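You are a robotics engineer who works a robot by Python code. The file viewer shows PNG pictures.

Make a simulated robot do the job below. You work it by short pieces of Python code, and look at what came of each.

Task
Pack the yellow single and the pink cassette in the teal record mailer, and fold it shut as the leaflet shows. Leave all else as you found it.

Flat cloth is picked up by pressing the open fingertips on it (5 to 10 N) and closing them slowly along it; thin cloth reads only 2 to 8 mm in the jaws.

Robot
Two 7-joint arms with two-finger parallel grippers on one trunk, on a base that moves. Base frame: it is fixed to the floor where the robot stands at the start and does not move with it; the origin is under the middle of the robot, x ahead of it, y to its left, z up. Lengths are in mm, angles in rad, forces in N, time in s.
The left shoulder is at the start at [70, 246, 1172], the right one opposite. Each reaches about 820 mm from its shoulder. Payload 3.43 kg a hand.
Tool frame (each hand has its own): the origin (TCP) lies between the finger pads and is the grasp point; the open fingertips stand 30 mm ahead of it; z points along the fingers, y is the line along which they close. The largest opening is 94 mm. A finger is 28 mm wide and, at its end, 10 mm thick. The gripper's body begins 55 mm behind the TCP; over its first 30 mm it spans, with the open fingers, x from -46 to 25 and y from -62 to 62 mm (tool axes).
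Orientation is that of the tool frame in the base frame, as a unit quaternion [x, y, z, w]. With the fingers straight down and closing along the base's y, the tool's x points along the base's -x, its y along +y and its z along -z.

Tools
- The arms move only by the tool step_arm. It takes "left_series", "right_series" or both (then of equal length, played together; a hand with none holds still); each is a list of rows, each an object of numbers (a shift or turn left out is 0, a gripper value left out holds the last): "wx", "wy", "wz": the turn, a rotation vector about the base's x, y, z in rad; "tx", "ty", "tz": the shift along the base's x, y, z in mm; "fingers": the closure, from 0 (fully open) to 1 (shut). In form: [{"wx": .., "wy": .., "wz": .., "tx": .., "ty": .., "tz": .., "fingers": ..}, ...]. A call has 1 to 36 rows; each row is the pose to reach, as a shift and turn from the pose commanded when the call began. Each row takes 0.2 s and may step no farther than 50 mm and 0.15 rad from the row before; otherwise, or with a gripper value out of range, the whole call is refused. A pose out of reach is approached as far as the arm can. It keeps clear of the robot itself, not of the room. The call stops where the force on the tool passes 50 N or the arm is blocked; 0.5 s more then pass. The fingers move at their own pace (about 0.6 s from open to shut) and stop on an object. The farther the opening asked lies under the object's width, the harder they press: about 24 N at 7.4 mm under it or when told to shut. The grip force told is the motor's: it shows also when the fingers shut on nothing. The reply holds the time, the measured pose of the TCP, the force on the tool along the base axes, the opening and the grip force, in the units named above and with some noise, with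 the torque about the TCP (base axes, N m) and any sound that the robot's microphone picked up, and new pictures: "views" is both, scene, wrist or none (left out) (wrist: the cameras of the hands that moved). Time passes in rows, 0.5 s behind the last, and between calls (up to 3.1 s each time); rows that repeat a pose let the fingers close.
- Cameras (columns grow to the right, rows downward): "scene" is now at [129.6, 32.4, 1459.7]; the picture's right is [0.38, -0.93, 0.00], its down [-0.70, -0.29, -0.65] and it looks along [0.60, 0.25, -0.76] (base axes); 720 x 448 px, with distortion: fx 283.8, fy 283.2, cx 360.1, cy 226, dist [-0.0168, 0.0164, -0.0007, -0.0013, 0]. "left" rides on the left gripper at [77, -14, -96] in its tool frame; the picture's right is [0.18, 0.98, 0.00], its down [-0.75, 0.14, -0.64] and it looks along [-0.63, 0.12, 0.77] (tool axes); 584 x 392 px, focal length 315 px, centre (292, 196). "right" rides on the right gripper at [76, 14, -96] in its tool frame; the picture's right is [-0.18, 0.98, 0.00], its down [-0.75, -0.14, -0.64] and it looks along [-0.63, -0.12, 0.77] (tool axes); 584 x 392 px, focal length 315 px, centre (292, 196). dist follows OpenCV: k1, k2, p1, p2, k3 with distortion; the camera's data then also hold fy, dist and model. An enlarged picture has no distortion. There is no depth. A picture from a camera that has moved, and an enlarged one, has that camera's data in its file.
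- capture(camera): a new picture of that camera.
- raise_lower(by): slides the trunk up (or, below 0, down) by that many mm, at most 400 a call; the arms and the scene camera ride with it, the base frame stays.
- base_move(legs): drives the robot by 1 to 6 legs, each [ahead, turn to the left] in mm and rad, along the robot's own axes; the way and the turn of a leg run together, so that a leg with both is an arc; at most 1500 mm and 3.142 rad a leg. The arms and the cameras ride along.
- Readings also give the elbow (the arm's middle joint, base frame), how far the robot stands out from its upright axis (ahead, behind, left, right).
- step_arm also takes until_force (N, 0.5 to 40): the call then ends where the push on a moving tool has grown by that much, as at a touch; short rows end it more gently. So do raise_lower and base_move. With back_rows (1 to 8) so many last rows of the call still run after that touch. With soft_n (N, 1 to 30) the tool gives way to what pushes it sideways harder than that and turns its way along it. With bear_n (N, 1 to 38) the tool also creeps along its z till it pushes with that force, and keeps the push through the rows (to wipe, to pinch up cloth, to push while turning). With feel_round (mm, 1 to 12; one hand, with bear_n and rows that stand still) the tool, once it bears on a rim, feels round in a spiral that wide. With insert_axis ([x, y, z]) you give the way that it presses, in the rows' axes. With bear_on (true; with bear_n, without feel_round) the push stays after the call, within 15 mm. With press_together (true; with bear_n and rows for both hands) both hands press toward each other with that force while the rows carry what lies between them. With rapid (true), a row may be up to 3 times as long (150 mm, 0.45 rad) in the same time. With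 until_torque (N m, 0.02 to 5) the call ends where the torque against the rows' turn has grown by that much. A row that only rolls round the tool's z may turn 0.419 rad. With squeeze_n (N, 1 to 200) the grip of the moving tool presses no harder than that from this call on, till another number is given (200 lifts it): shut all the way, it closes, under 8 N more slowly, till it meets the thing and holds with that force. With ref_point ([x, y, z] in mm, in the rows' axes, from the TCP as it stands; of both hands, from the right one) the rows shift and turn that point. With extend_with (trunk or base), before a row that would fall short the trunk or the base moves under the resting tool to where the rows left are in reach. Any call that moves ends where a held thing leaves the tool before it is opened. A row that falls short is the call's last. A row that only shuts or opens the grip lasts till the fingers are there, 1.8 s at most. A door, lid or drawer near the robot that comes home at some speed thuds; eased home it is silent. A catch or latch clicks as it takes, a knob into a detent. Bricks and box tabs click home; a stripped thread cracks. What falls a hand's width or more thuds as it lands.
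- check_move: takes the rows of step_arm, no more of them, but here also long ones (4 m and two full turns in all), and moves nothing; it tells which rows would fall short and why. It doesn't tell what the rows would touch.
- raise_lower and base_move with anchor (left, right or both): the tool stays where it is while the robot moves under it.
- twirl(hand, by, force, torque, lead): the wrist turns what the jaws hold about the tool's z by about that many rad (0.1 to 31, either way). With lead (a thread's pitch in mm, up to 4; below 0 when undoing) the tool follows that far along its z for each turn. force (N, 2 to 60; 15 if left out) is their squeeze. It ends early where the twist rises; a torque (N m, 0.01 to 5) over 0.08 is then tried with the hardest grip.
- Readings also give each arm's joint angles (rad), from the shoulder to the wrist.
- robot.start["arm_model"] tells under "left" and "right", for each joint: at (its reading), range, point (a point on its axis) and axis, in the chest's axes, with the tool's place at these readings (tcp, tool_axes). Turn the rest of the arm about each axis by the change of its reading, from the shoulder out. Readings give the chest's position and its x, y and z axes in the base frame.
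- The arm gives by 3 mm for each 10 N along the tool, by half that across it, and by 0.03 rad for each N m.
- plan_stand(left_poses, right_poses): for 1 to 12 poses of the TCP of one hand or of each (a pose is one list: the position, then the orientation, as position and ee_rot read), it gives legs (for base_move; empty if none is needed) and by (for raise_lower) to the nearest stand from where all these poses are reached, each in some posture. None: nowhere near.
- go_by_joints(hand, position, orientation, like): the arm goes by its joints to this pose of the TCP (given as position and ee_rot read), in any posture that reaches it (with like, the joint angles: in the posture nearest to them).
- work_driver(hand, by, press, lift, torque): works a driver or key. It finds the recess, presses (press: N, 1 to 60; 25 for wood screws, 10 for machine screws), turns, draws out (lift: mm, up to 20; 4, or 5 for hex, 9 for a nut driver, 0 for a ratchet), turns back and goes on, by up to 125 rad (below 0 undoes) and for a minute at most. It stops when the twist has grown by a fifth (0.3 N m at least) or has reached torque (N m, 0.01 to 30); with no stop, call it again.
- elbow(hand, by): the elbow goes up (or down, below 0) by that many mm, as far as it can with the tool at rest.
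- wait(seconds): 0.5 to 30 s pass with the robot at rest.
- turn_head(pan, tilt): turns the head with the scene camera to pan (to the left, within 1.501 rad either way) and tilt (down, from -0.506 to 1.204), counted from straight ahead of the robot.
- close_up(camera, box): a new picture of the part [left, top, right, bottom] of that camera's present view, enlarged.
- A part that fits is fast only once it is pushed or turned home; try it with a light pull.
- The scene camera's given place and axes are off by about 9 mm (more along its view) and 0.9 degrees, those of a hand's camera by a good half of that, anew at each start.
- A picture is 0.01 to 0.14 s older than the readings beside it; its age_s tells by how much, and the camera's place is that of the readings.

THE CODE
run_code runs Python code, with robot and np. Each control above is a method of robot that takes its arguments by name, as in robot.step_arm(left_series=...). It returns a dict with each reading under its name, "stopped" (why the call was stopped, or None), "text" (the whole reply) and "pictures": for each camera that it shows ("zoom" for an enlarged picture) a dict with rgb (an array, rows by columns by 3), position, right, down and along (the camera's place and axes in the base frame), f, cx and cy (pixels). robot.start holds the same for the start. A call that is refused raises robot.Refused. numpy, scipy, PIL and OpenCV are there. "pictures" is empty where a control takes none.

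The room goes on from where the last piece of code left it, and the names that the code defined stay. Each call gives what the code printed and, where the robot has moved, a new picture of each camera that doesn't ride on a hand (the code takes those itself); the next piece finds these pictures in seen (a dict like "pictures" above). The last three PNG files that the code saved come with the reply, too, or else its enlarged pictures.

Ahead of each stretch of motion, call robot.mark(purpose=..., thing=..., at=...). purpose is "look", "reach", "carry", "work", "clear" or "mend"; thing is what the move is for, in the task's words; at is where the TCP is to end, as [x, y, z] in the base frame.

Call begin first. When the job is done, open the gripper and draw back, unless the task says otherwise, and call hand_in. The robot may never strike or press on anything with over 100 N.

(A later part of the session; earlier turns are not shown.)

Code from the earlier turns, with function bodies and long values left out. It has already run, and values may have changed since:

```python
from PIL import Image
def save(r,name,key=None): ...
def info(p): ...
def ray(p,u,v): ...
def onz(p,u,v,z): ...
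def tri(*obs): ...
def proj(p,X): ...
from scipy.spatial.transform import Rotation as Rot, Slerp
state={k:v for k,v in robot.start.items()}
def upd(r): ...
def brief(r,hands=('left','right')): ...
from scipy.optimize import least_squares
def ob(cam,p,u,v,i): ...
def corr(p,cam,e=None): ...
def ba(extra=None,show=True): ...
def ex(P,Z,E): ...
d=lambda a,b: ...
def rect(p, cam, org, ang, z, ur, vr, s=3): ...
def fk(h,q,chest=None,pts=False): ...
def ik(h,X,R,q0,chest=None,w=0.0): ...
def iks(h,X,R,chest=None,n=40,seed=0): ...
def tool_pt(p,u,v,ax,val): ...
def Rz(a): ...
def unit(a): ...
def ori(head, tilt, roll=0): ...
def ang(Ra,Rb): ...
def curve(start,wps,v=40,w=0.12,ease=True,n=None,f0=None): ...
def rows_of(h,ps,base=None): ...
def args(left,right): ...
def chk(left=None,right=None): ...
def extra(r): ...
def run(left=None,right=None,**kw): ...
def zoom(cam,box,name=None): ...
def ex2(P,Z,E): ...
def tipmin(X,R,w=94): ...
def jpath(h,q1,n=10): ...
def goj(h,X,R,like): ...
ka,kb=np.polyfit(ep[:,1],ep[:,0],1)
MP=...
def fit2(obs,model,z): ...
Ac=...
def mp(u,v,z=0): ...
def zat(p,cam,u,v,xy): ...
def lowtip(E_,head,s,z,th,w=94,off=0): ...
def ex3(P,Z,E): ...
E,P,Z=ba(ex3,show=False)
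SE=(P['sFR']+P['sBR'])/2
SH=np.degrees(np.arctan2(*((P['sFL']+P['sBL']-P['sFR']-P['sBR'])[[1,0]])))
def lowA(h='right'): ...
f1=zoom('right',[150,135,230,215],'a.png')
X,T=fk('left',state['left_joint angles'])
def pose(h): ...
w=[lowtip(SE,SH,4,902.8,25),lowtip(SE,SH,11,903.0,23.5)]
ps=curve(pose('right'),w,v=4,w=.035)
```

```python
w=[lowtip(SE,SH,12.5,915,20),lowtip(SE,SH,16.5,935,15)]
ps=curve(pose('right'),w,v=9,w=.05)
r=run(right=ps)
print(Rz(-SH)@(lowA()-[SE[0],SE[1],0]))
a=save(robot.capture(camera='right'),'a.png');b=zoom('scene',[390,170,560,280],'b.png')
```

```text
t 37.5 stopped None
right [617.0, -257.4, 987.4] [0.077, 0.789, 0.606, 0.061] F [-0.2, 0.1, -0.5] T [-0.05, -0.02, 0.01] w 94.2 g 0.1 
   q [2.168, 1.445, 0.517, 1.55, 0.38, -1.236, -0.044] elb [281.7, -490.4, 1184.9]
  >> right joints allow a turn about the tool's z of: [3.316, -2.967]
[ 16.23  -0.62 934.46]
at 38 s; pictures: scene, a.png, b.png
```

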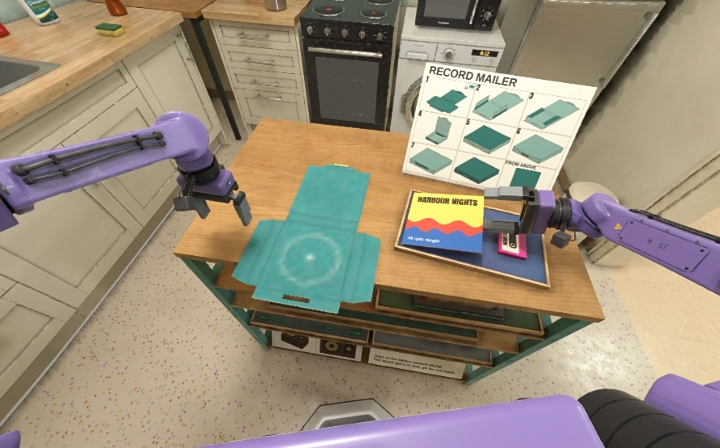

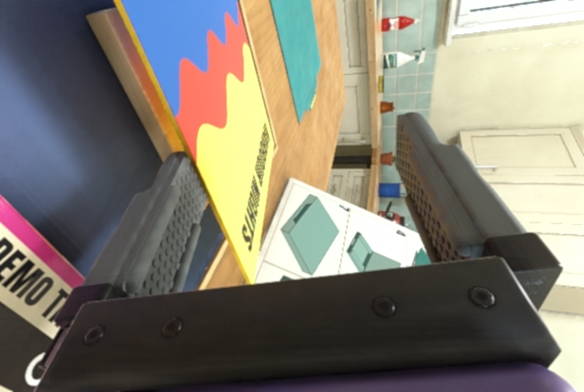

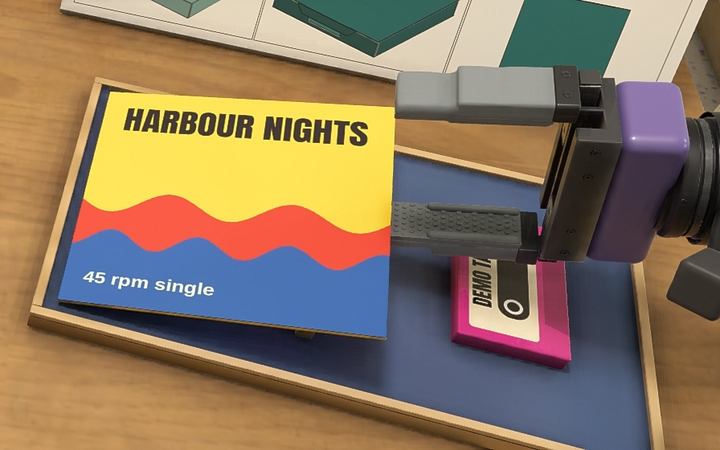

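```python
def pnp(obs,X0,R0):
    def f(x):
        R=Rot.from_rotvec(x[3:]).as_matrix()@R0
        return np.concatenate([(proj(corr(p,cam),x[:3]+R@np.array(m,float))[0]-[u,v])/(p['f']*.001) for cam,p,u,v,m in obs])
    s=least_squares(f,np.r_[X0,0,0,0],x_scale=[1,1,1,.01,.01,.01]);R=Rot.from_rotvec(s.x[3:]).as_matrix()@R0
    print('pnp',s.x[:3],Rot.from_matrix(R).as_euler('ZYX',degrees=True),'res',s.fun.round(1));return s.x[:3],R
hs=91.6
Xs,Rs=pnp([('s',b,57,300,(-hs,hs,0)),('s',b,386,337,(-hs,-hs,0)),('s',b,395,108,(hs,-hs,0)),('s',b,111,92,(hs,hs,0)),('r',a,251,283,(hs,-hs,0)),('r',a,274,147,(hs,hs,0))],[635,-165,915],Rz(SH-90))
for m in[(-hs,hs),(hs,hs),(-hs,-hs),(hs,-hs)]: print(Rz(-SH)@(Xs+Rs@[m[0],m[1],0]-[SE[0],SE[1],0]))
print('rim inner',Rz(-SH)@(onz(corr(b,'s'),43,306,895)-[SE[0],SE[1],0]),Rz(-SH)@(onz(corr(b,'s'),102,85,895)-[SE[0],SE[1],0]))
print('batten',Rz(-SH)@(onz(corr(a,'r'),113,8,903)-[SE[0],SE[1],0]),Rz(-SH)@(onz(corr(a,'r'),85,17,890)-[SE[0],SE[1],0]))
zoom('right',[130,110,300,290],'a.png');
```

```text
pnp [ 636.88 -158.47  916.58] [-12.08   0.34 -13.07] res [-3.3 -2.5 -5.5  1.8 -0.7  2.3 -0.4  0.1  1.6  6.  -1.7 -5.9]
[190.88  90.25 896.41]
[188.64 -92.94 895.32]
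[ 12.43  92.18 937.83]
[ 10.19 -91.   936.74]
rim inner [195.45  97.5  895.  ] [195.63 -98.35 895.  ]
batten [ 42.28  70.71 903.  ] [ 37.46  69.9  890.  ]
at 38 s; pictures: a.png
```

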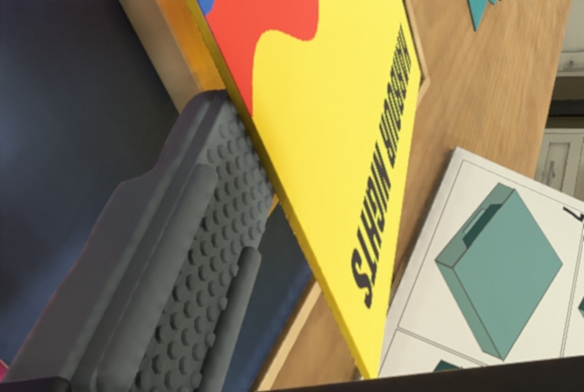

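```python
ps=[]
for s in(.12,.38,.68,.92):
    X,R=lowtip(SE,SH,16.2+23*s,934.5-1*s,15+1*s);ps.append((X,R,0.))
N=9
for k in range(1,N+1):
    s=k/N;wd=94-(94-3)*s
    X,R=lowtip(SE,SH,39.2+4.5*s,933.5+10.5*s,16+4*s,w=wd);ps.append((X,R,max(0,(94-wd)/94-.05)))
ps+=[(X,R,1.)]*2
if chk(right=ps): r=run(right=ps)
a=zoom('right',[160,70,400,270],'a.png');b=zoom('scene',[390,170,560,280],'b.png')
```

```text
CHECK: every row is in reach
t 41.2 stopped None
right [619.5, -242.4, 957.2] [0.079, 0.813, 0.574, 0.056] F [1.5, -0.9, 0.2] T [0.11, 0.06, -0.01] w 2.0 g 24.3 
   q [2.103, 1.361, 0.499, 1.555, 0.38, -1.134, -0.126] elb [300.3, -479.7, 1193.6]
  >> right joints allow a turn about the tool's z of: [3.491, -2.967]
at 41 s; pictures: scene, a.png, b.png
```

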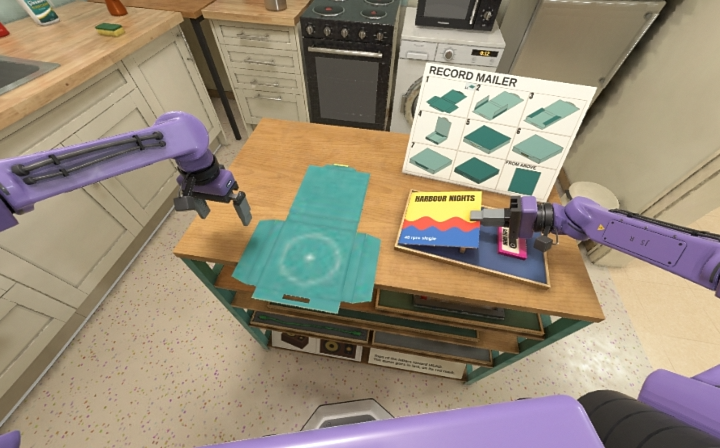

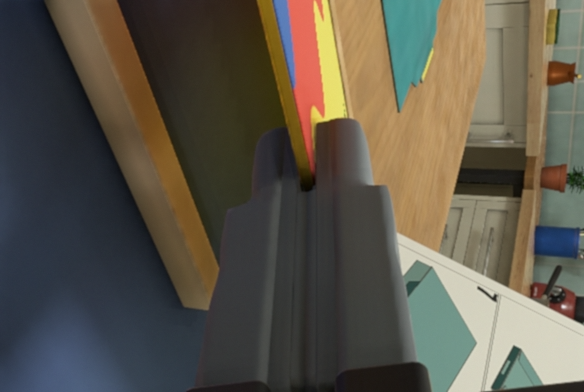

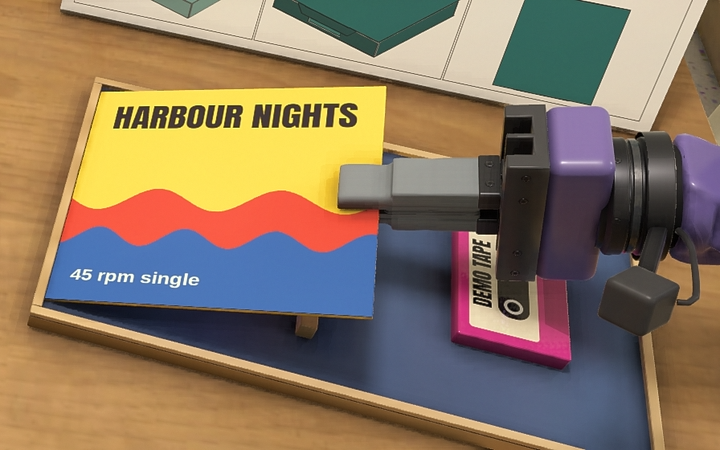

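```python
X,R=pose('right');Rt=ori(Ac+90,70,90);Xt=mp(0,88,22)-191*Rt[:,2]
ps=curve((X,R),[(X+[-1,-3,20],R),(X+[-22,60,55],R),(Xt+[15,-70,28],Rt),(Xt,Rt)],v=32)
print(len(ps),Xt)
if chk(right=ps):
    robot.mark(purpose='carry',thing='yellow single',at=(Xt-[0,0,20]).round().tolist());r=run(right=ps)
b=zoom('scene',[215,195,415,320],'b.png');a=save(robot.capture(camera='left'),'a.png');c=save(robot.capture(camera='right'),'c.png')
```

```text
14 [504.2   72.2  968.63]
CHECK: every row is in reach
t 44.5 stopped None
right [502.2, 73.6, 966.6] [0.035, 0.82, 0.57, 0.024] F [-0.7, -0.3, 0.2] T [-0.05, 0.03, 0.0] w 2.0 g 24.3 
   q [1.644, 0.951, 1.054, 2.075, 0.339, -0.147, -0.501] elb [396.4, -395.5, 1176.8]
  >> right joints allow a turn about the tool's z of: [4.189, -4.014]
at 44 s; pictures: scene, b.png, a.png, c.png
```

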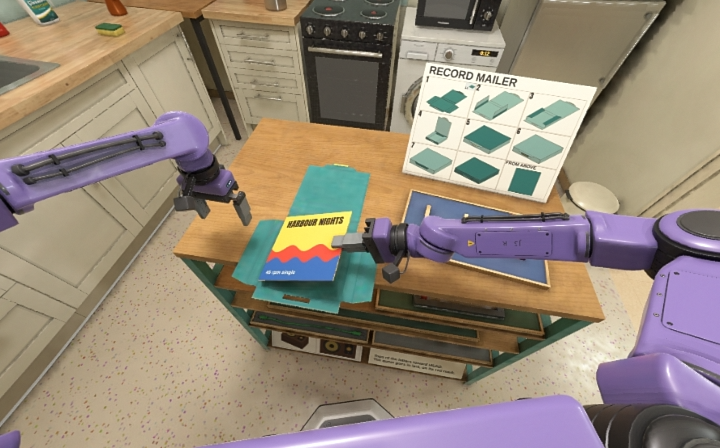

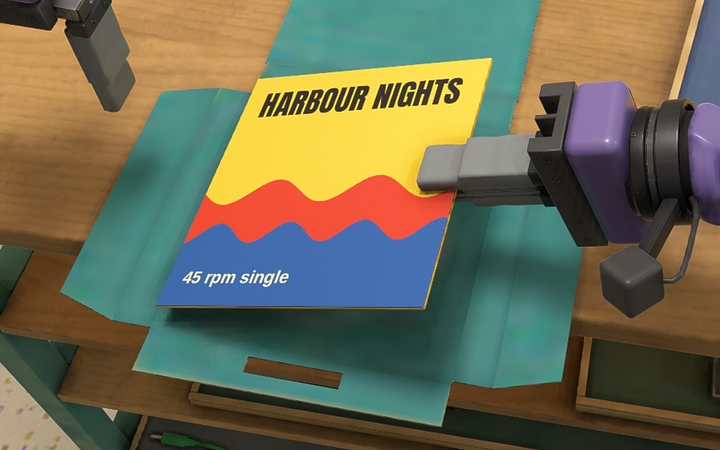

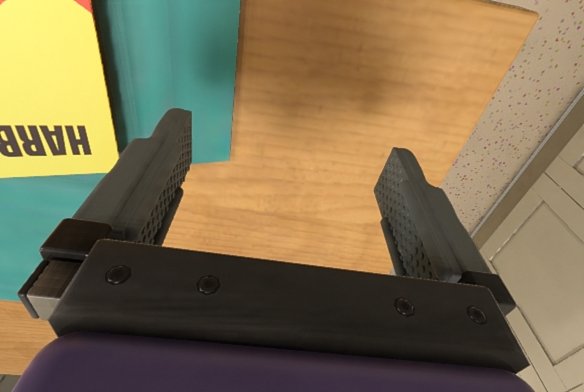

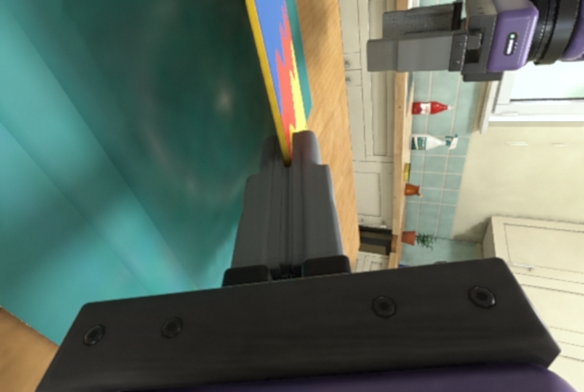

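```python
Mc,Ac=fit2([('s',b,132,369,'mFL'),('s',b,442,425,'mFR'),('s',b,61,291,'fLF'),('s',b,562,380,'fRF'),('s',b,452,381,'bFR'),('s',b,162,91,'fLB')],MP,881.5)
Xs,Rs=pnp([('s',b,155,305,(-hs,hs,0)),('s',b,424,307,(-hs,-hs,0)),('s',b,490,58,(hs,-hs,0)),('s',b,260,78,(hs,hs,0)),('l',a,119,171,(hs,hs,0))],mp(0,0,55),Rz(Ac)@Rot.from_euler('x',-20,degrees=True).as_matrix())
def mloc(X): return Rz(-Ac)@(np.array(X)-Mc)
for m in[(-hs,hs),(hs,hs),(-hs,-hs),(hs,-hs)]: print(mloc(Xs+Rs@[m[0],m[1],0]))
X,R=pose('right');print('tcp',mloc(X),'in tool',R.T@(Xs-X),Rot.from_matrix(Rz(-Ac)@R@ori(90,70,90).T).as_rotvec(degrees=True))
print('left cam flap corner',mloc(onz(corr(a,'l'),230,160,881.5)))
```

```text
fit [510.73 162.77] -4.593016432045811 res [[-0.6, 0.4], [-0.1, -0.8], [0.2, 0.6], [0.1, -1.2], [-0.8, -0.1], [1.3, 1.0]]
pnp [512.53 165.52 932.81] [ -5.11   0.28 -20.28] res [ 1.2 -0.1 -0.9 -0.4  0.8  0.6 -1.7  1.7 -0.2  0.5]
[-89.41  89.63  20.01]
[93.78 87.99 19.1 ]
[-90.64 -82.21  83.52]
[ 92.55 -83.85  82.61]
tcp [ -1.1  -89.64  85.27] in tool [-2.25  0.42 98.58] [-0.39  0.03 -0.27]
left cam flap corner [ 83.86 162.03   0.  ]
at 44 s; pictures: none, as the robot has not moved
```

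```python
X,R=pose('right');Fe=Xs+Rs@[0,hs,0]
dR=Rz(0.45);R1_=dR@R;X1=mp(0,93.3,2.3)+dR@(X-Fe)
ps=curve((X,R),[(X1+[0,0,4],R1_),(X1,R1_)],v=7,f0=1.)
Lr=Rz(-Ac)
# contact point = near bottom edge of the single; it follows the arc about the far bottom edge
piv=np.array([0,92.3,-0.5]);al0=20.3;al1=7.6
def cpose(al,th,wd,out=0,up=0):
    Rr=Rz(Ac)@ori(90,90-th,90);Cp=mp(*(piv+183.2*np.array([0,-np.cos(np.radians(al)),np.sin(np.radians(al))])+[0,-out,up]))
    n=Rr[:,1]*np.sign(Rr[2,1]);return Cp-7*Rr[:,2]+wd/2*n,Rr
off=X1-cpose(al0,20.3,3)[0];print('offset',off)
N=9
for k in range(1,N+1):
    s=k/N;Xk,Rk=cpose(al0+(al1-al0)*s,20.3+14*s,3+91*s);ps.append((Xk+off*[1,1,1-s],Rk,1-(3+91*s)/94+(.04 if k<N else 0)))
for o in(3,9,16,23,29):
    Xk,Rk=cpose(al1,34.3,94,out=o,up=-.5);ps.append((Xk+off*[1,1,0],Rk,0.))
ps.append((Xk+off*[1,1,0]+Rz(Ac)@[0,-6,10],Rk,0.))
print(len(ps),'lowest tip',min(tipmin(p[0],p[1],94*(1-(p[2] if p[2] is not None else 1))) for p in ps))
if chk(right=ps): r=run(right=ps)
b=zoom('scene',[215,195,415,320],'b.png')
Image.fromarray(rect(b,'s',Mc,np.radians(Ac),883,(-140,140),(-175,175),3)).save('c.png')
```

```text
offset [-1.85  0.54  1.12]
20 lowest tip 883.5072886245832
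CHECK: every row is in reach
t 48.9 stopped None
right [500.0, 58.2, 957.5] [0.033, 0.882, 0.469, 0.018] F [0.6, 0.8, 0.3] T [0.01, -0.02, -0.02] w 93.6 g 0.1 
   q [2.059, 0.768, 0.681, 2.107, 0.377, -0.117, -0.33] elb [408.0, -359.3, 1258.6]
  >> right joints allow a turn about the tool's z of: [4.014, -4.189]
at 49 s; pictures: scene, b.png, c.png
```

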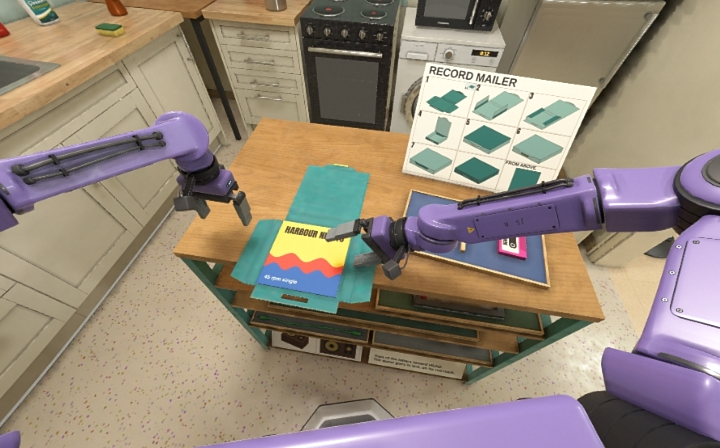

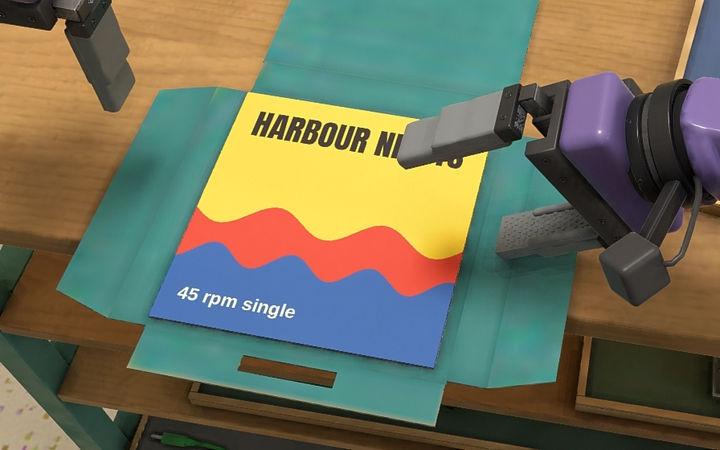

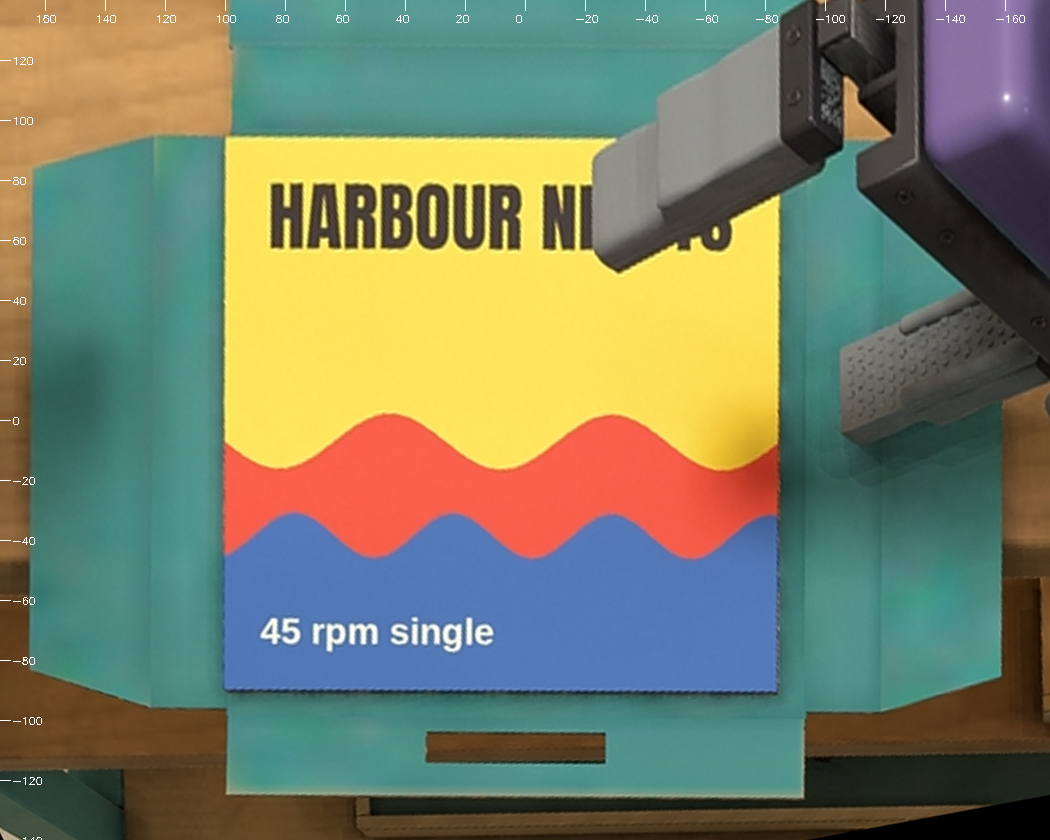

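```python
Mc,Ac=fit2([('s',b,127,367,'mFL'),('s',b,436,425,'mFR'),('s',b,56,289,'fLF'),('s',b,556,381,'fRF'),('s',b,446,381,'bFR'),('s',b,160,90,'fLB')],MP,881.5)
for uv in[(150,317),(434,366),(249,92)]: print(mloc(onz(corr(b,'s'),*uv,884.5)))
a=zoom('scene',[245,262,295,305],'a.png');c=zoom('left',[0,0,260,200],'b.png');c2=zoom('scene',[265,205,315,240],'c.png')
```

```text
fit [510.44 165.57] -4.972257941521046 res [[-0.5, 0.3], [-0.0, -1.0], [0.1, 1.1], [0.0, -1.1], [-0.7, -0.0], [1.1, 0.7]]
[-91.21  94.53   3.  ]
[-88.91 -87.6    3.  ]
[92.99 95.91  3.  ]
at 49 s; pictures: a.png, b.png, c.png
```

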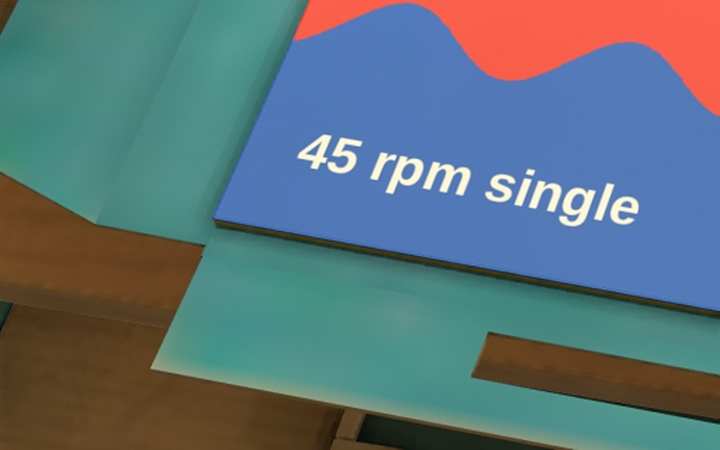

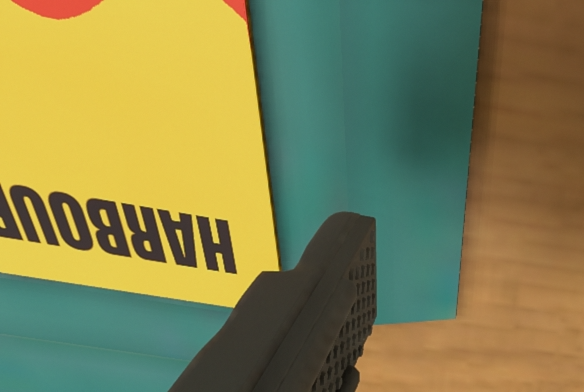

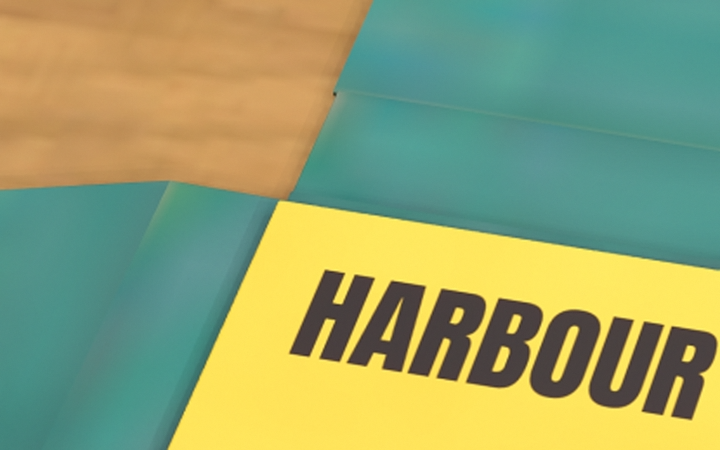

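```python
CC=(P['cFL']+P['cFR']+P['cBL']+P['cBR'])/4;CH=np.degrees(np.arctan2(*((P['cBL']+P['cBR']-P['cFL']-P['cFR'])[[1,0]])));print(CC,CH)
X,R=pose('right');Rc=ori(CH,0);Xc=np.r_[CC[:2],962]
Rm=Slerp([0,1],Rot.from_matrix([R,Rc]))
ps=curve((X,R),[(X+[5,-45,28],Rm(.15).as_matrix()),(Xc+[-10,50,32],Rm(.9).as_matrix()),(Xc,Rc)],v=42)
print(len(ps),[round(tipmin(p[0],p[1])) for p in ps])
if chk(right=ps):
    robot.mark(purpose='reach',thing='pink cassette',at=[607,-332,924]);r=run(right=ps)
a=save(robot.capture(camera='right'),'a.png')
print({i:proj(corr(a,'r'),P[i])[0].round().tolist() for i in P if i[0] in 'c'})
```

```text
[ 606.91 -332.05  900.73] -11.616816607637249
13 [903, 920, 926, 930, 934, 938, 942, 947, 951, 956, 955, 940, 932]
CHECK: every row is in reach
t 51.9 stopped None
right [609.2, -332.1, 965.4] [0.103, 0.995, -0.001, 0.0] F [-0.4, -0.1, 0.6] T [-0.04, -0.02, 0.0] w 93.6 g 0.1 
   q [2.505, 0.29, -0.365, 1.703, 0.225, -0.871, 0.19] elb [365.9, -272.4, 1377.6]
  >> right joints allow a turn about the tool's z of: [3.316, -4.189]
{'cBL': [357.0, 182.0], 'cBR': [262.0, 198.0], 'cFL': [344.0, 8.0], 'cFR': [208.0, 38.0]}
at 52 s; pictures: scene, a.png
```

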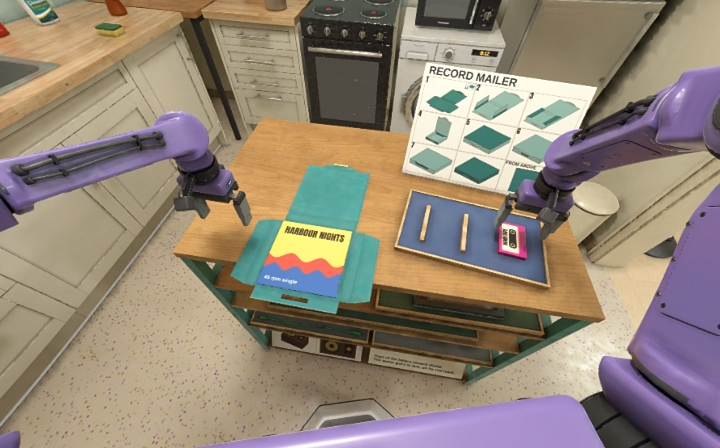

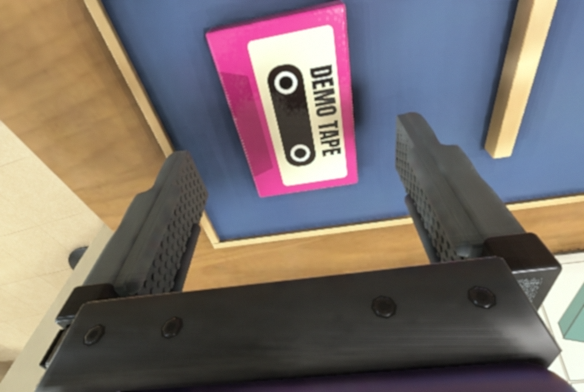

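```python
Xc,Rcs=pnp([('r',a,358,182,(49.6,32,0)),('r',a,260,197,(49.6,-32,0)),('r',a,345,3,(-49.6,32,0)),('r',a,205,33,(-49.6,-32,0))],CC,Rz(CH))
Xg=np.array([606.5,-332.3,924.5])
ps=curve(pose('right'),[(Xg+[0,0,8],Rc,.14),(Xg,Rc,.14)],v=14,f0=0.)
ps+=[(Xg,Rc,.3),(Xg,Rc,.5),(Xg,Rc,.5)]
r=run(right=ps)
a=save(robot.capture(camera='right'),'a.png')
```

```text
pnp [ 604.09 -331.16  904.18] [-11.7   -0.11  -0.15] res [ 0.2  0.2 -1.  -0.4  0.1 -0.8  0.5  0.9]
t 54.1 stopped None
right [604.2, -331.2, 923.2] [0.102, 0.995, -0.001, -0.001] F [-0.3, 0.2, -0.1] T [0.0, -0.03, -0.01] w 63.1 g 23.7 
   q [2.412, 0.316, -0.34, 1.7, 0.202, -0.766, 0.154] elb [386.4, -276.1, 1360.8]
  >> right joints allow a turn about the tool's z of: [3.316, -4.014]
at 54 s; pictures: scene, a.png
```

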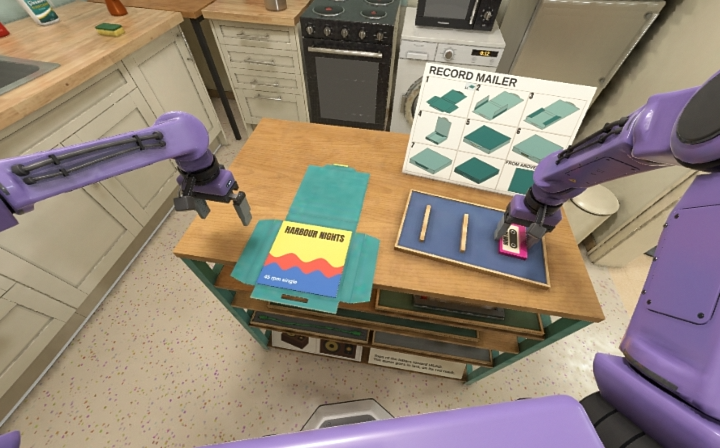

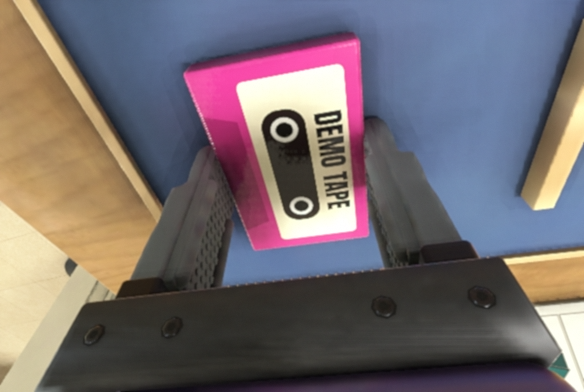

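```python
X,R=pose('right');Rt=ori(Ac,0);Xt=mp(5,0,43)
Rm=Slerp([0,1],Rot.from_matrix([R,Rt]))
ps=curve((X,R),[(X+[-3,12,35],R),((X+Xt)/2+[0,0,55],Rm(.5).as_matrix()),(Xt+[3,-25,22],Rt),(Xt,Rt)],v=40)
print(len(ps))
if chk(right=ps):
    robot.mark(purpose='carry',thing='pink cassette',at=mp(5,0,35).round().tolist());r=run(right=ps)
    X,R=pose('right')
    r=run(right=curve((X,R),[(mp(5,0,27),Rt)],v=3,ease=False),until_force=8)
print(mloc(pose('right')[0]))
b=zoom('scene',[215,195,415,320],'b.png')
```

```text
16
CHECK: every row is in reach
t 57.9 stopped None
right [516.6, 164.6, 926.7] [0.044, 0.999, 0.003, -0.001] F [0.5, -0.6, -2.0] T [0.02, -0.03, 0.02] w 63.1 g 24.0 
   q [2.152, -0.265, 0.628, 1.351, -0.218, -1.042, 1.484] elb [384.2, -79.5, 1306.0]
  >> right joints allow a turn about the tool's z of: [0.349, -5.061]
t 59.7 stopped stopped in row 7 (right hand): the force on the tool changed by as much as was asked; the commanded pose now lies on the row's line, as far along as the tool got
right [515.1, 166.6, 917.1] [0.044, 0.999, -0.001, 0.001] F [0.8, -0.5, 0.8] T [0.02, 0.04, -0.03] w 63.1 g 23.9 
   q [2.114, -0.251, 0.651, 1.349, -0.288, -1.04, 1.525] elb [388.4, -82.9, 1298.3]
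  >> right joints allow a turn about the tool's z of: [0.524, -5.061]
  >> stopped in row 7 (right hand): the force on the tool changed by as much as was asked; the commanded pose now lies on the row's line, as far along as the tool got
[ 4.46  0.87 34.62]
at 60 s; pictures: scene, b.png
```

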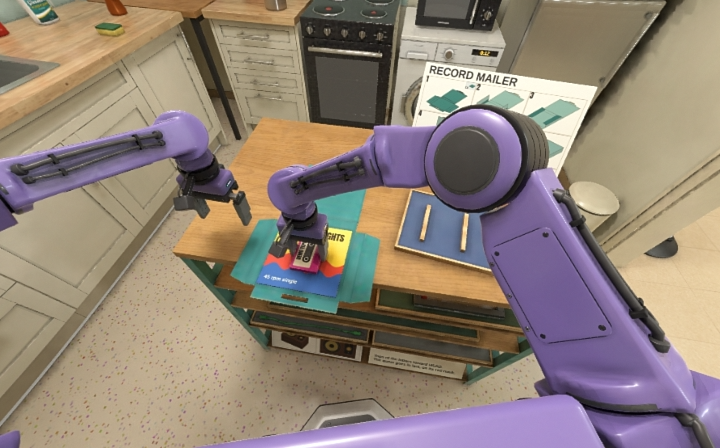

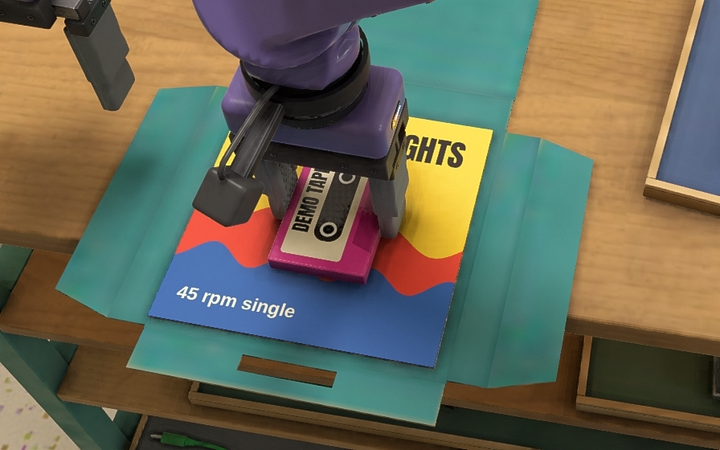

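```python
X,R=pose('right')
robot.mark(purpose='work',thing='teal record mailer',at=X.round().tolist())
r=run(right=[(X-[0,0,2],R,None)]*3,bear_n=14,bear_on=True)
# finger half width from the right camera
Xf=np.array([615.8,-265.7,956.1]);Rf=Rot.from_quat([0.083,0.849,0.519,0.052]).as_matrix()
for q in (f1,corr(f1,'r')):
  for uv in[(287,74),(386,287)]:
    o,dd=ray(q,*uv);o=Rf.T@(o-Xf);dd=Rf.T@dd;print('z=30',o+dd*(30-o[2])/dd[2])
for v in(161,96,0,-96,-161):
    # u of table edge
    us=np.linspace(-80,0,161);e=[mp(u,v)[0]-(ka*mp(u,v)[1]+kb) for u in us];print(v,np.interp(0,e,us))
```

```text
t 60.5 stopped None
right [515.0, 166.4, 916.8] [0.044, 0.999, 0.0, 0.001] F [-0.2, 0.4, 13.7] T [-0.08, 0.07, -0.03] w 63.1 g 23.7 
   q [2.11, -0.253, 0.648, 1.344, -0.288, -1.038, 1.522] elb [392.9, -75.0, 1298.4]
  >> right joints allow a turn about the tool's z of: [0.524, -5.061]
z=30 [  8.8  -48.04  30.  ]
z=30 [-17.98 -47.95  30.  ]
z=30 [ 12.52 -49.36  30.  ]
z=30 [-14.76 -49.31  30.  ]
161 -46.25544448082137
96 -44.66637843084009
0 -42.31945011086777
-96 -39.97252179089546
-161 -38.383455740914215
at 61 s; pictures: scene
```

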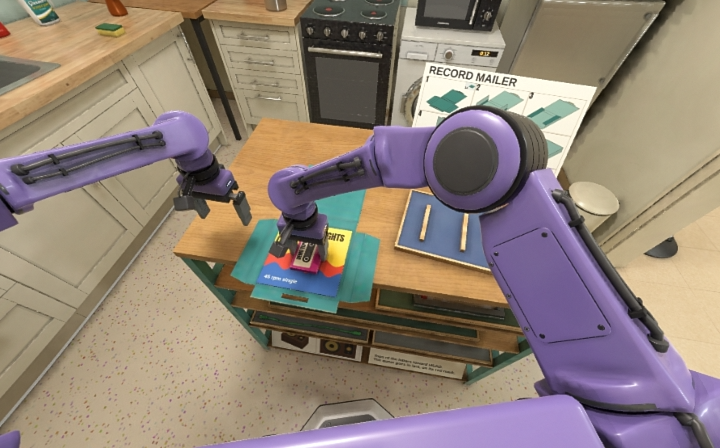

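```python
def side_pose(sg,r_,z,u=-70,tilt=45):
    R=ori(Ac-90*sg,tilt,180);U=mp(u,sg*(96.5+r_),z-0.9);return U-R@[14,0,30],R
X,R=pose('left');X1,R1_=side_pose(1,90,25);X2,_=side_pose(1,74,-11)
ps=curve((X,R),[(X1,R1_,1.),(X2,R1_,1.)],v=25,w=.125,f0=0.)
print(len(ps),[round(tipmin(p[0],p[1],94*(1-p[2]))) for p in ps])
if chk(left=ps):
    robot.mark(purpose='reach',thing='left side wall of the mailer',at=X2.round().tolist());r=run(left=ps)
print(r['right_wrist_force'])
a=save(robot.capture(camera='left'),'a.png');b=zoom('scene',[180,195,380,320],'b.png')
```

```text
18 [953, 950, 947, 944, 941, 937, 934, 930, 925, 921, 916, 910, 904, 897, 889, 877, 858, 850]
CHECK: every row is in reach
t 65.3 stopped None
left [459.4, 371.9, 880.9] [-0.623, 0.682, -0.26, -0.28] F [-0.5, 0.3, -0.4] T [-0.01, -0.02, -0.03] w 0.1 g 18.8 
   q [1.785, 0.984, 0.799, 1.468, -0.094, -1.335, 1.562] elb [186.8, 524.4, 1188.3]
  >> left joints allow a turn about the tool's z of: [4.887, -1.92]
[-0.8, -1.0, 13.5]
at 65 s; pictures: scene, a.png, b.png
```

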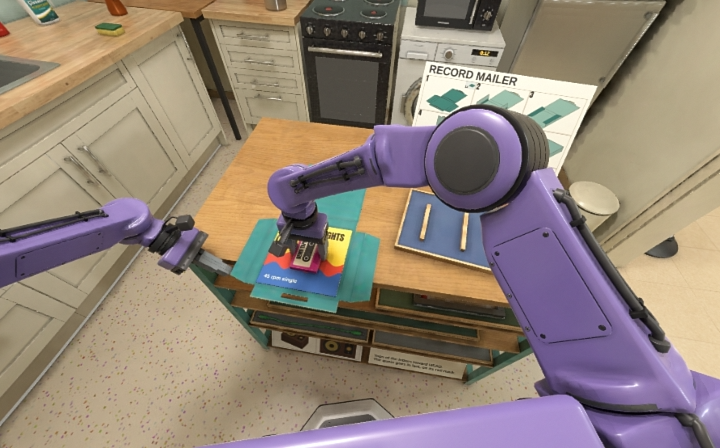

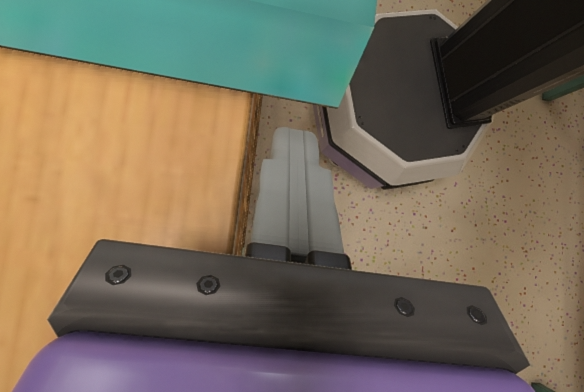

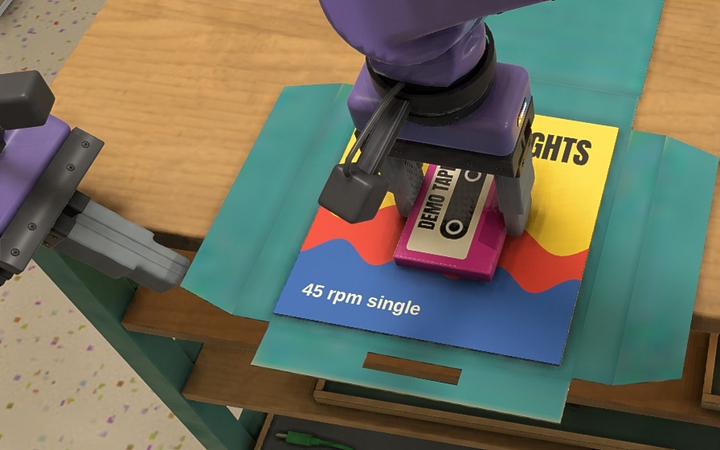

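```python
pts=[(62,-11),(53.5,-10),(50.5,4.8),(42.2,18.4),(28.5,23.2),(17.6,21),(8.7,20.7),(1.3,21)]
ps=curve(pose('left'),[side_pose(1,*p) for p in pts],v=9)
print(len(ps))
if chk(left=ps):
    robot.mark(purpose='work',thing='left side wall of the mailer',at=ps[-1][0].round().tolist());r=run(left=ps+[ps[-1]])
print(r['right_wrist_force'])
a=save(robot.capture(camera='left'),'a.png');b=zoom('scene',[215,205,345,300],'b.png')
```

```text
13
CHECK: every row is in reach
t 68.2 stopped None
left [452.4, 305.9, 916.9] [-0.625, 0.679, -0.259, -0.283] F [-2.8, 11.6, 5.4] T [-0.05, -0.2, 0.03] w 0.1 g 18.6 
   q [1.888, 0.984, 0.803, 1.689, -0.19, -1.192, 1.709] elb [183.2, 521.7, 1209.8]
  >> left joints allow a turn about the tool's z of: [5.411, -2.094]
[1.7, -5.0, 13.8]
at 68 s; pictures: scene, a.png, b.png
```

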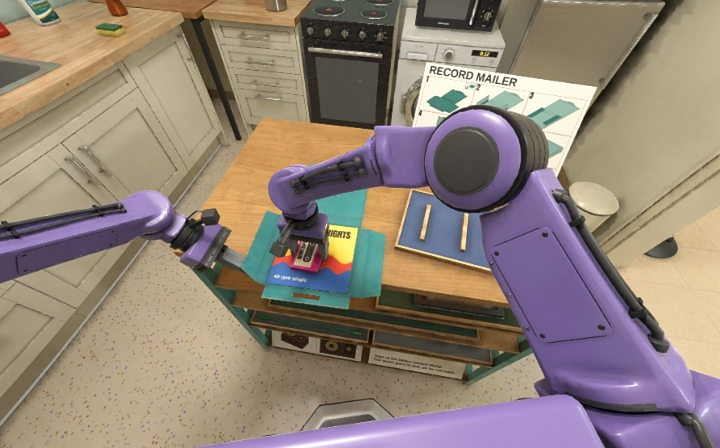

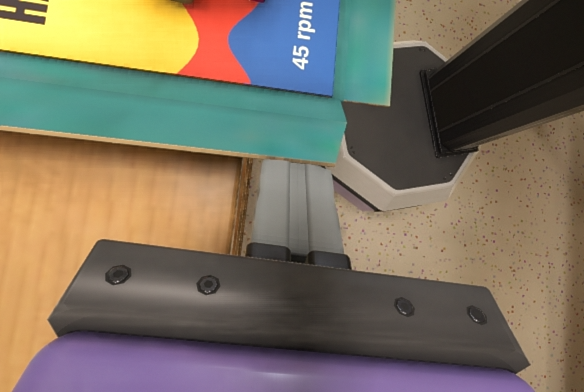

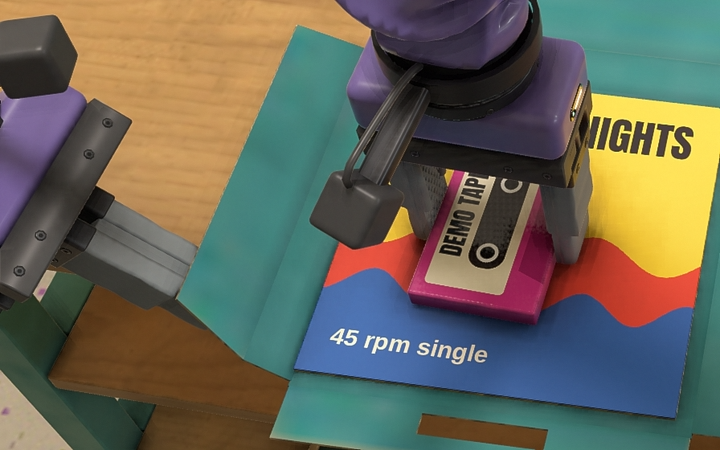

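```python
b=zoom('scene',[215,195,415,320],'b.png');c=zoom('left',[220,70,400,200],'c.png')
print(mloc(pose('left')[0]+pose('left')[1]@[14,0,30]),mloc(pose('right')[0]))
```

```text
[-70.53 103.09  23.39] [ 3.7  -0.86 33.91]
at 68 s; pictures: b.png, c.png
```

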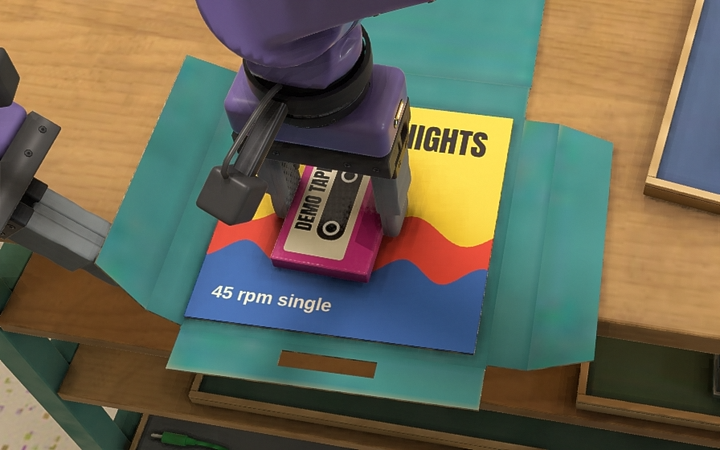

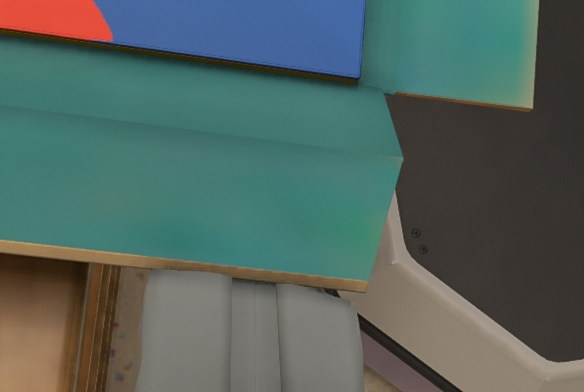

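```python
Mold,Aold=Mc.copy(),Ac
Mc,Ac=fit2([('s',b,166,367,'mFL'),('s',b,479,409,'mFR'),('s',b,593,360,'fRF'),('s',b,613,144,'fRB'),('s',b,485,366,'bFR'),('s',b,523,121,'bBR')],MP,881.5)
print('single',[mloc(onz(corr(b,'s'),*uv,884.5)) for uv in[(185,316),(475,353),(513,119)]])
print('cassette/right tcp',mloc(pose('right')[0]),'U',mloc(pose('left')[0]+pose('left')[1]@[14,0,30]))
def side_pts(sg,a1,a2):
    a1,a2=np.radians(a1),np.radians(a2);k=25*np.array([np.cos(a1),np.sin(a1)]);e=k+40*np.array([np.cos(a1+a2),np.sin(a1+a2)])
    return dict(kF=mp(-95,sg*(96.5+k[0]),k[1]),kB=mp(95,sg*(96.5+k[0]),k[1]),eF=mp(-83,sg*(96.5+e[0]),e[1]),eB=mp(83,sg*(96.5+e[0]),e[1]))
def fit_side(sg,obs,x0=(50,0)):
    f=lambda x:np.concatenate([(proj(corr(p,cam),side_pts(sg,*x)[i])[0]-[u,v])/(p['f']*.002) for cam,p,u,v,i in obs])
    s=least_squares(f,x0);print('wall, flap',s.x,'res',s.fun.round(1));return s.x
fit_side(1,[('s',b,95,262,'eF'),('s',b,187,56,'eB'),('s',b,150,312,'kF'),('l',c,368,282,'eF'),('l',c,402,158,'kF')])
print(tri((corr(b,'s'),95,262),(corr(c,'l'),368,282)),mloc(tri((corr(b,'s'),95,262),(corr(c,'l'),368,282))[0]),mloc(tri((corr(b,'s'),166,367),(corr(c,'l'),533,105))[0]))
```

```text
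fit [515.81 148.71] -1.7442424291333165 res [[0.6, 0.2], [0.2, -0.6], [0.0, -0.3], [0.4, -0.7], [-0.9, 0.4], [-0.2, 1.1]]
single [array([-89.92,  94.75,   3.  ]), array([-89.66, -88.99,   3.  ]), array([ 93.25, -88.26,   3.  ])]
cassette/right tcp [-2.24 15.62 33.91] U [-70.49 123.59  23.39]
wall, flap [35.14 12.29] res [-1.   1.3 -1.6  0.8 -3.5 -0.7 -0.6 -0.6 -0.2 -0.4]
(array([438. , 294.8, 926.3]), [0.9, 0.9]) [-82.22 143.65  44.8 ] [-123.04   97.69   -1.6 ]
at 68 s; pictures: none, as the robot has not moved
```

```python
def pol(rho,psi): return (rho*np.cos(np.radians(psi)),rho*np.sin(np.radians(psi)))
pts=[(33,30.5),(37,35.5),pol(50,56),pol(48,75),pol(46,95),pol(44,112)]
ps=curve(pose('left'),[side_pose(1,*p) for p in pts],v=9)
print(len(ps))
if chk(left=ps):
    robot.mark(purpose='work',thing='left side wall of the mailer',at=ps[-1][0].round().tolist());r=run(left=ps+[ps[-1]]*2)
print(r['right_wrist_force'])
a=save(robot.capture(camera='left'),'a.png');b=zoom('scene',[215,195,415,320],'b.png')
```

```text
11
CHECK: every row is in reach
t 70.9 stopped None
left [451.6, 256.0, 931.3] [-0.644, 0.663, -0.264, -0.276] F [-0.8, 5.9, 0.7] T [0.03, 0.01, 0.0] w 0.1 g 18.9 
   q [1.925, 0.958, 0.813, 1.815, -0.265, -1.037, 1.812] elb [189.7, 519.1, 1220.3]
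  >> left joints allow a turn about the tool's z of: [5.236, -2.094]
[0.2, -5.7, 13.4]
at 71 s; pictures: scene, a.png, b.png
```

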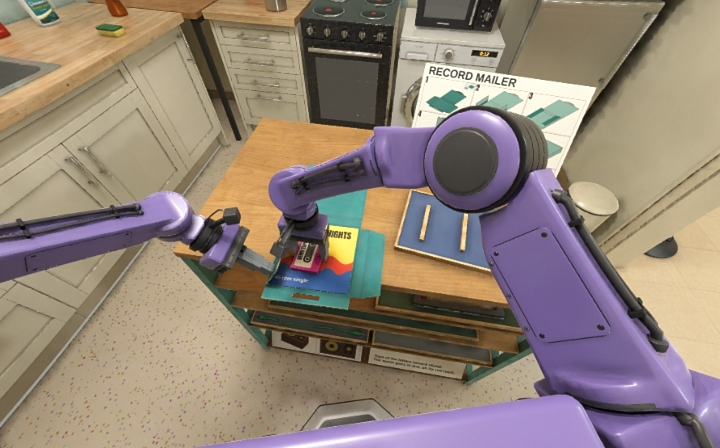

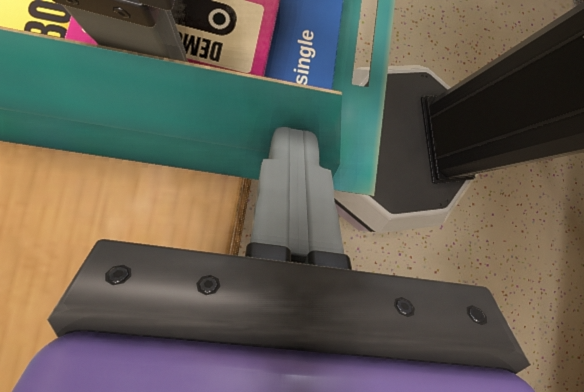

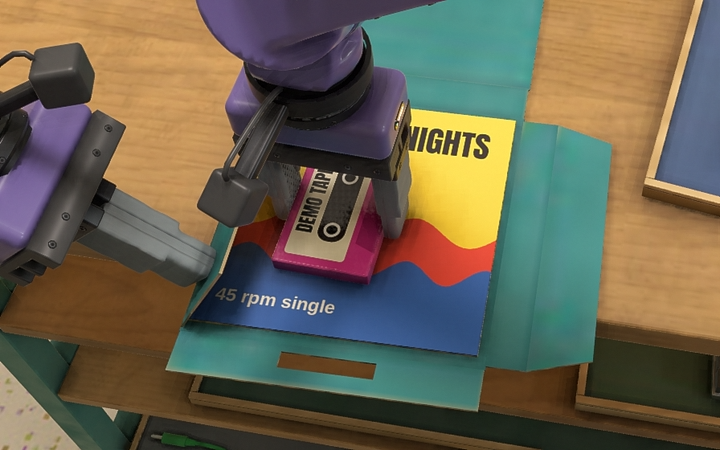

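```python
print('loaded');fit_side(1,[('l',a,341,92,'eF'),('s',b,234,229,'eF'),('s',b,191,306,'kF')],(100,10))
ps=curve(pose('left'),[side_pose(1,5,50),side_pose(1,42,62)],v=20)
robot.mark(purpose='clear',thing='left side wall of the mailer',at=ps[-1][0].round().tolist());r=run(left=ps)
print(r['right_wrist_force'])
a=save(robot.capture(camera='left'),'a.png');b=zoom('scene',[215,195,415,320],'b.png')
```

```text
loaded
wall, flap [116.4    1.56] res [  5.1  -1.5 -10.9  20.7  -1.2   3.4]
t 72.8 stopped None
left [448.8, 320.0, 953.5] [-0.642, 0.665, -0.266, -0.273] F [-1.3, -1.0, 0.0] T [-0.01, -0.02, 0.0] w 0.1 g 18.7 
   q [2.011, 1.068, 0.77, 1.745, -0.195, -1.236, 1.796] elb [154.9, 532.7, 1223.8]
  >> left joints allow a turn about the tool's z of: [5.236, -1.92]
[0.2, -2.2, 13.5]
at 73 s; pictures: scene, a.png, b.png
```

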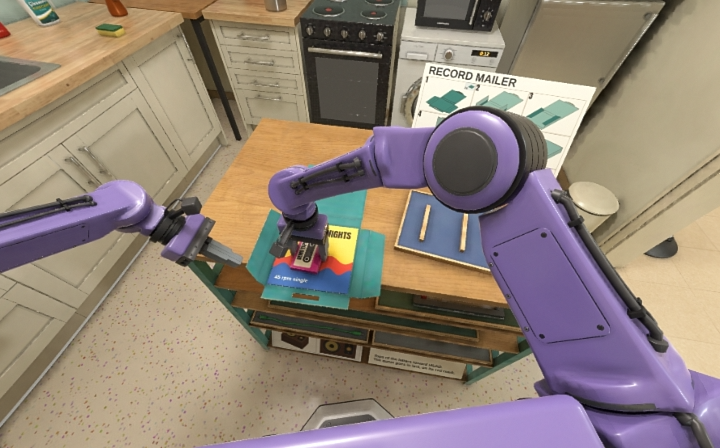

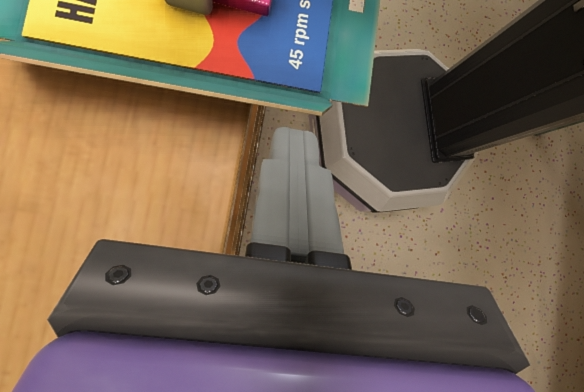

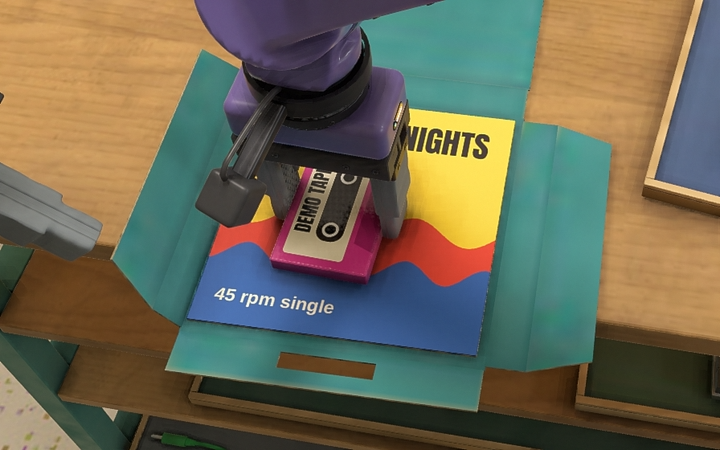

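```python
Mc,Ac=fit2([('s',b,165,369,'mFL'),('s',b,478,410,'mFR'),('s',b,592,361,'fRF'),('s',b,612,145,'fRB'),('s',b,484,367,'bFR'),('s',b,523,122,'bBR')],MP,881.5)
fit_side(1,[('s',b,111,259,'eF'),('s',b,202,50,'eB'),('s',b,156,312,'kF'),('l',a,322,112,'eF'),('l',a,333,103,'kF')],(60,0))
```

```text
fit [516.27 148.28] -1.7541423815595254 res [[0.1, 0.6], [0.2, -0.5], [0.1, -0.3], [0.5, -0.7], [-0.8, 0.5], [0.0, 0.5]]
wall, flap [57.65  2.41] res [-0.7  0.1 -1.4  0.1 -2.6 -1.8 -0.6 -0.5 -0.5 -0.5]
at 73 s; pictures: none, as the robot has not moved
```

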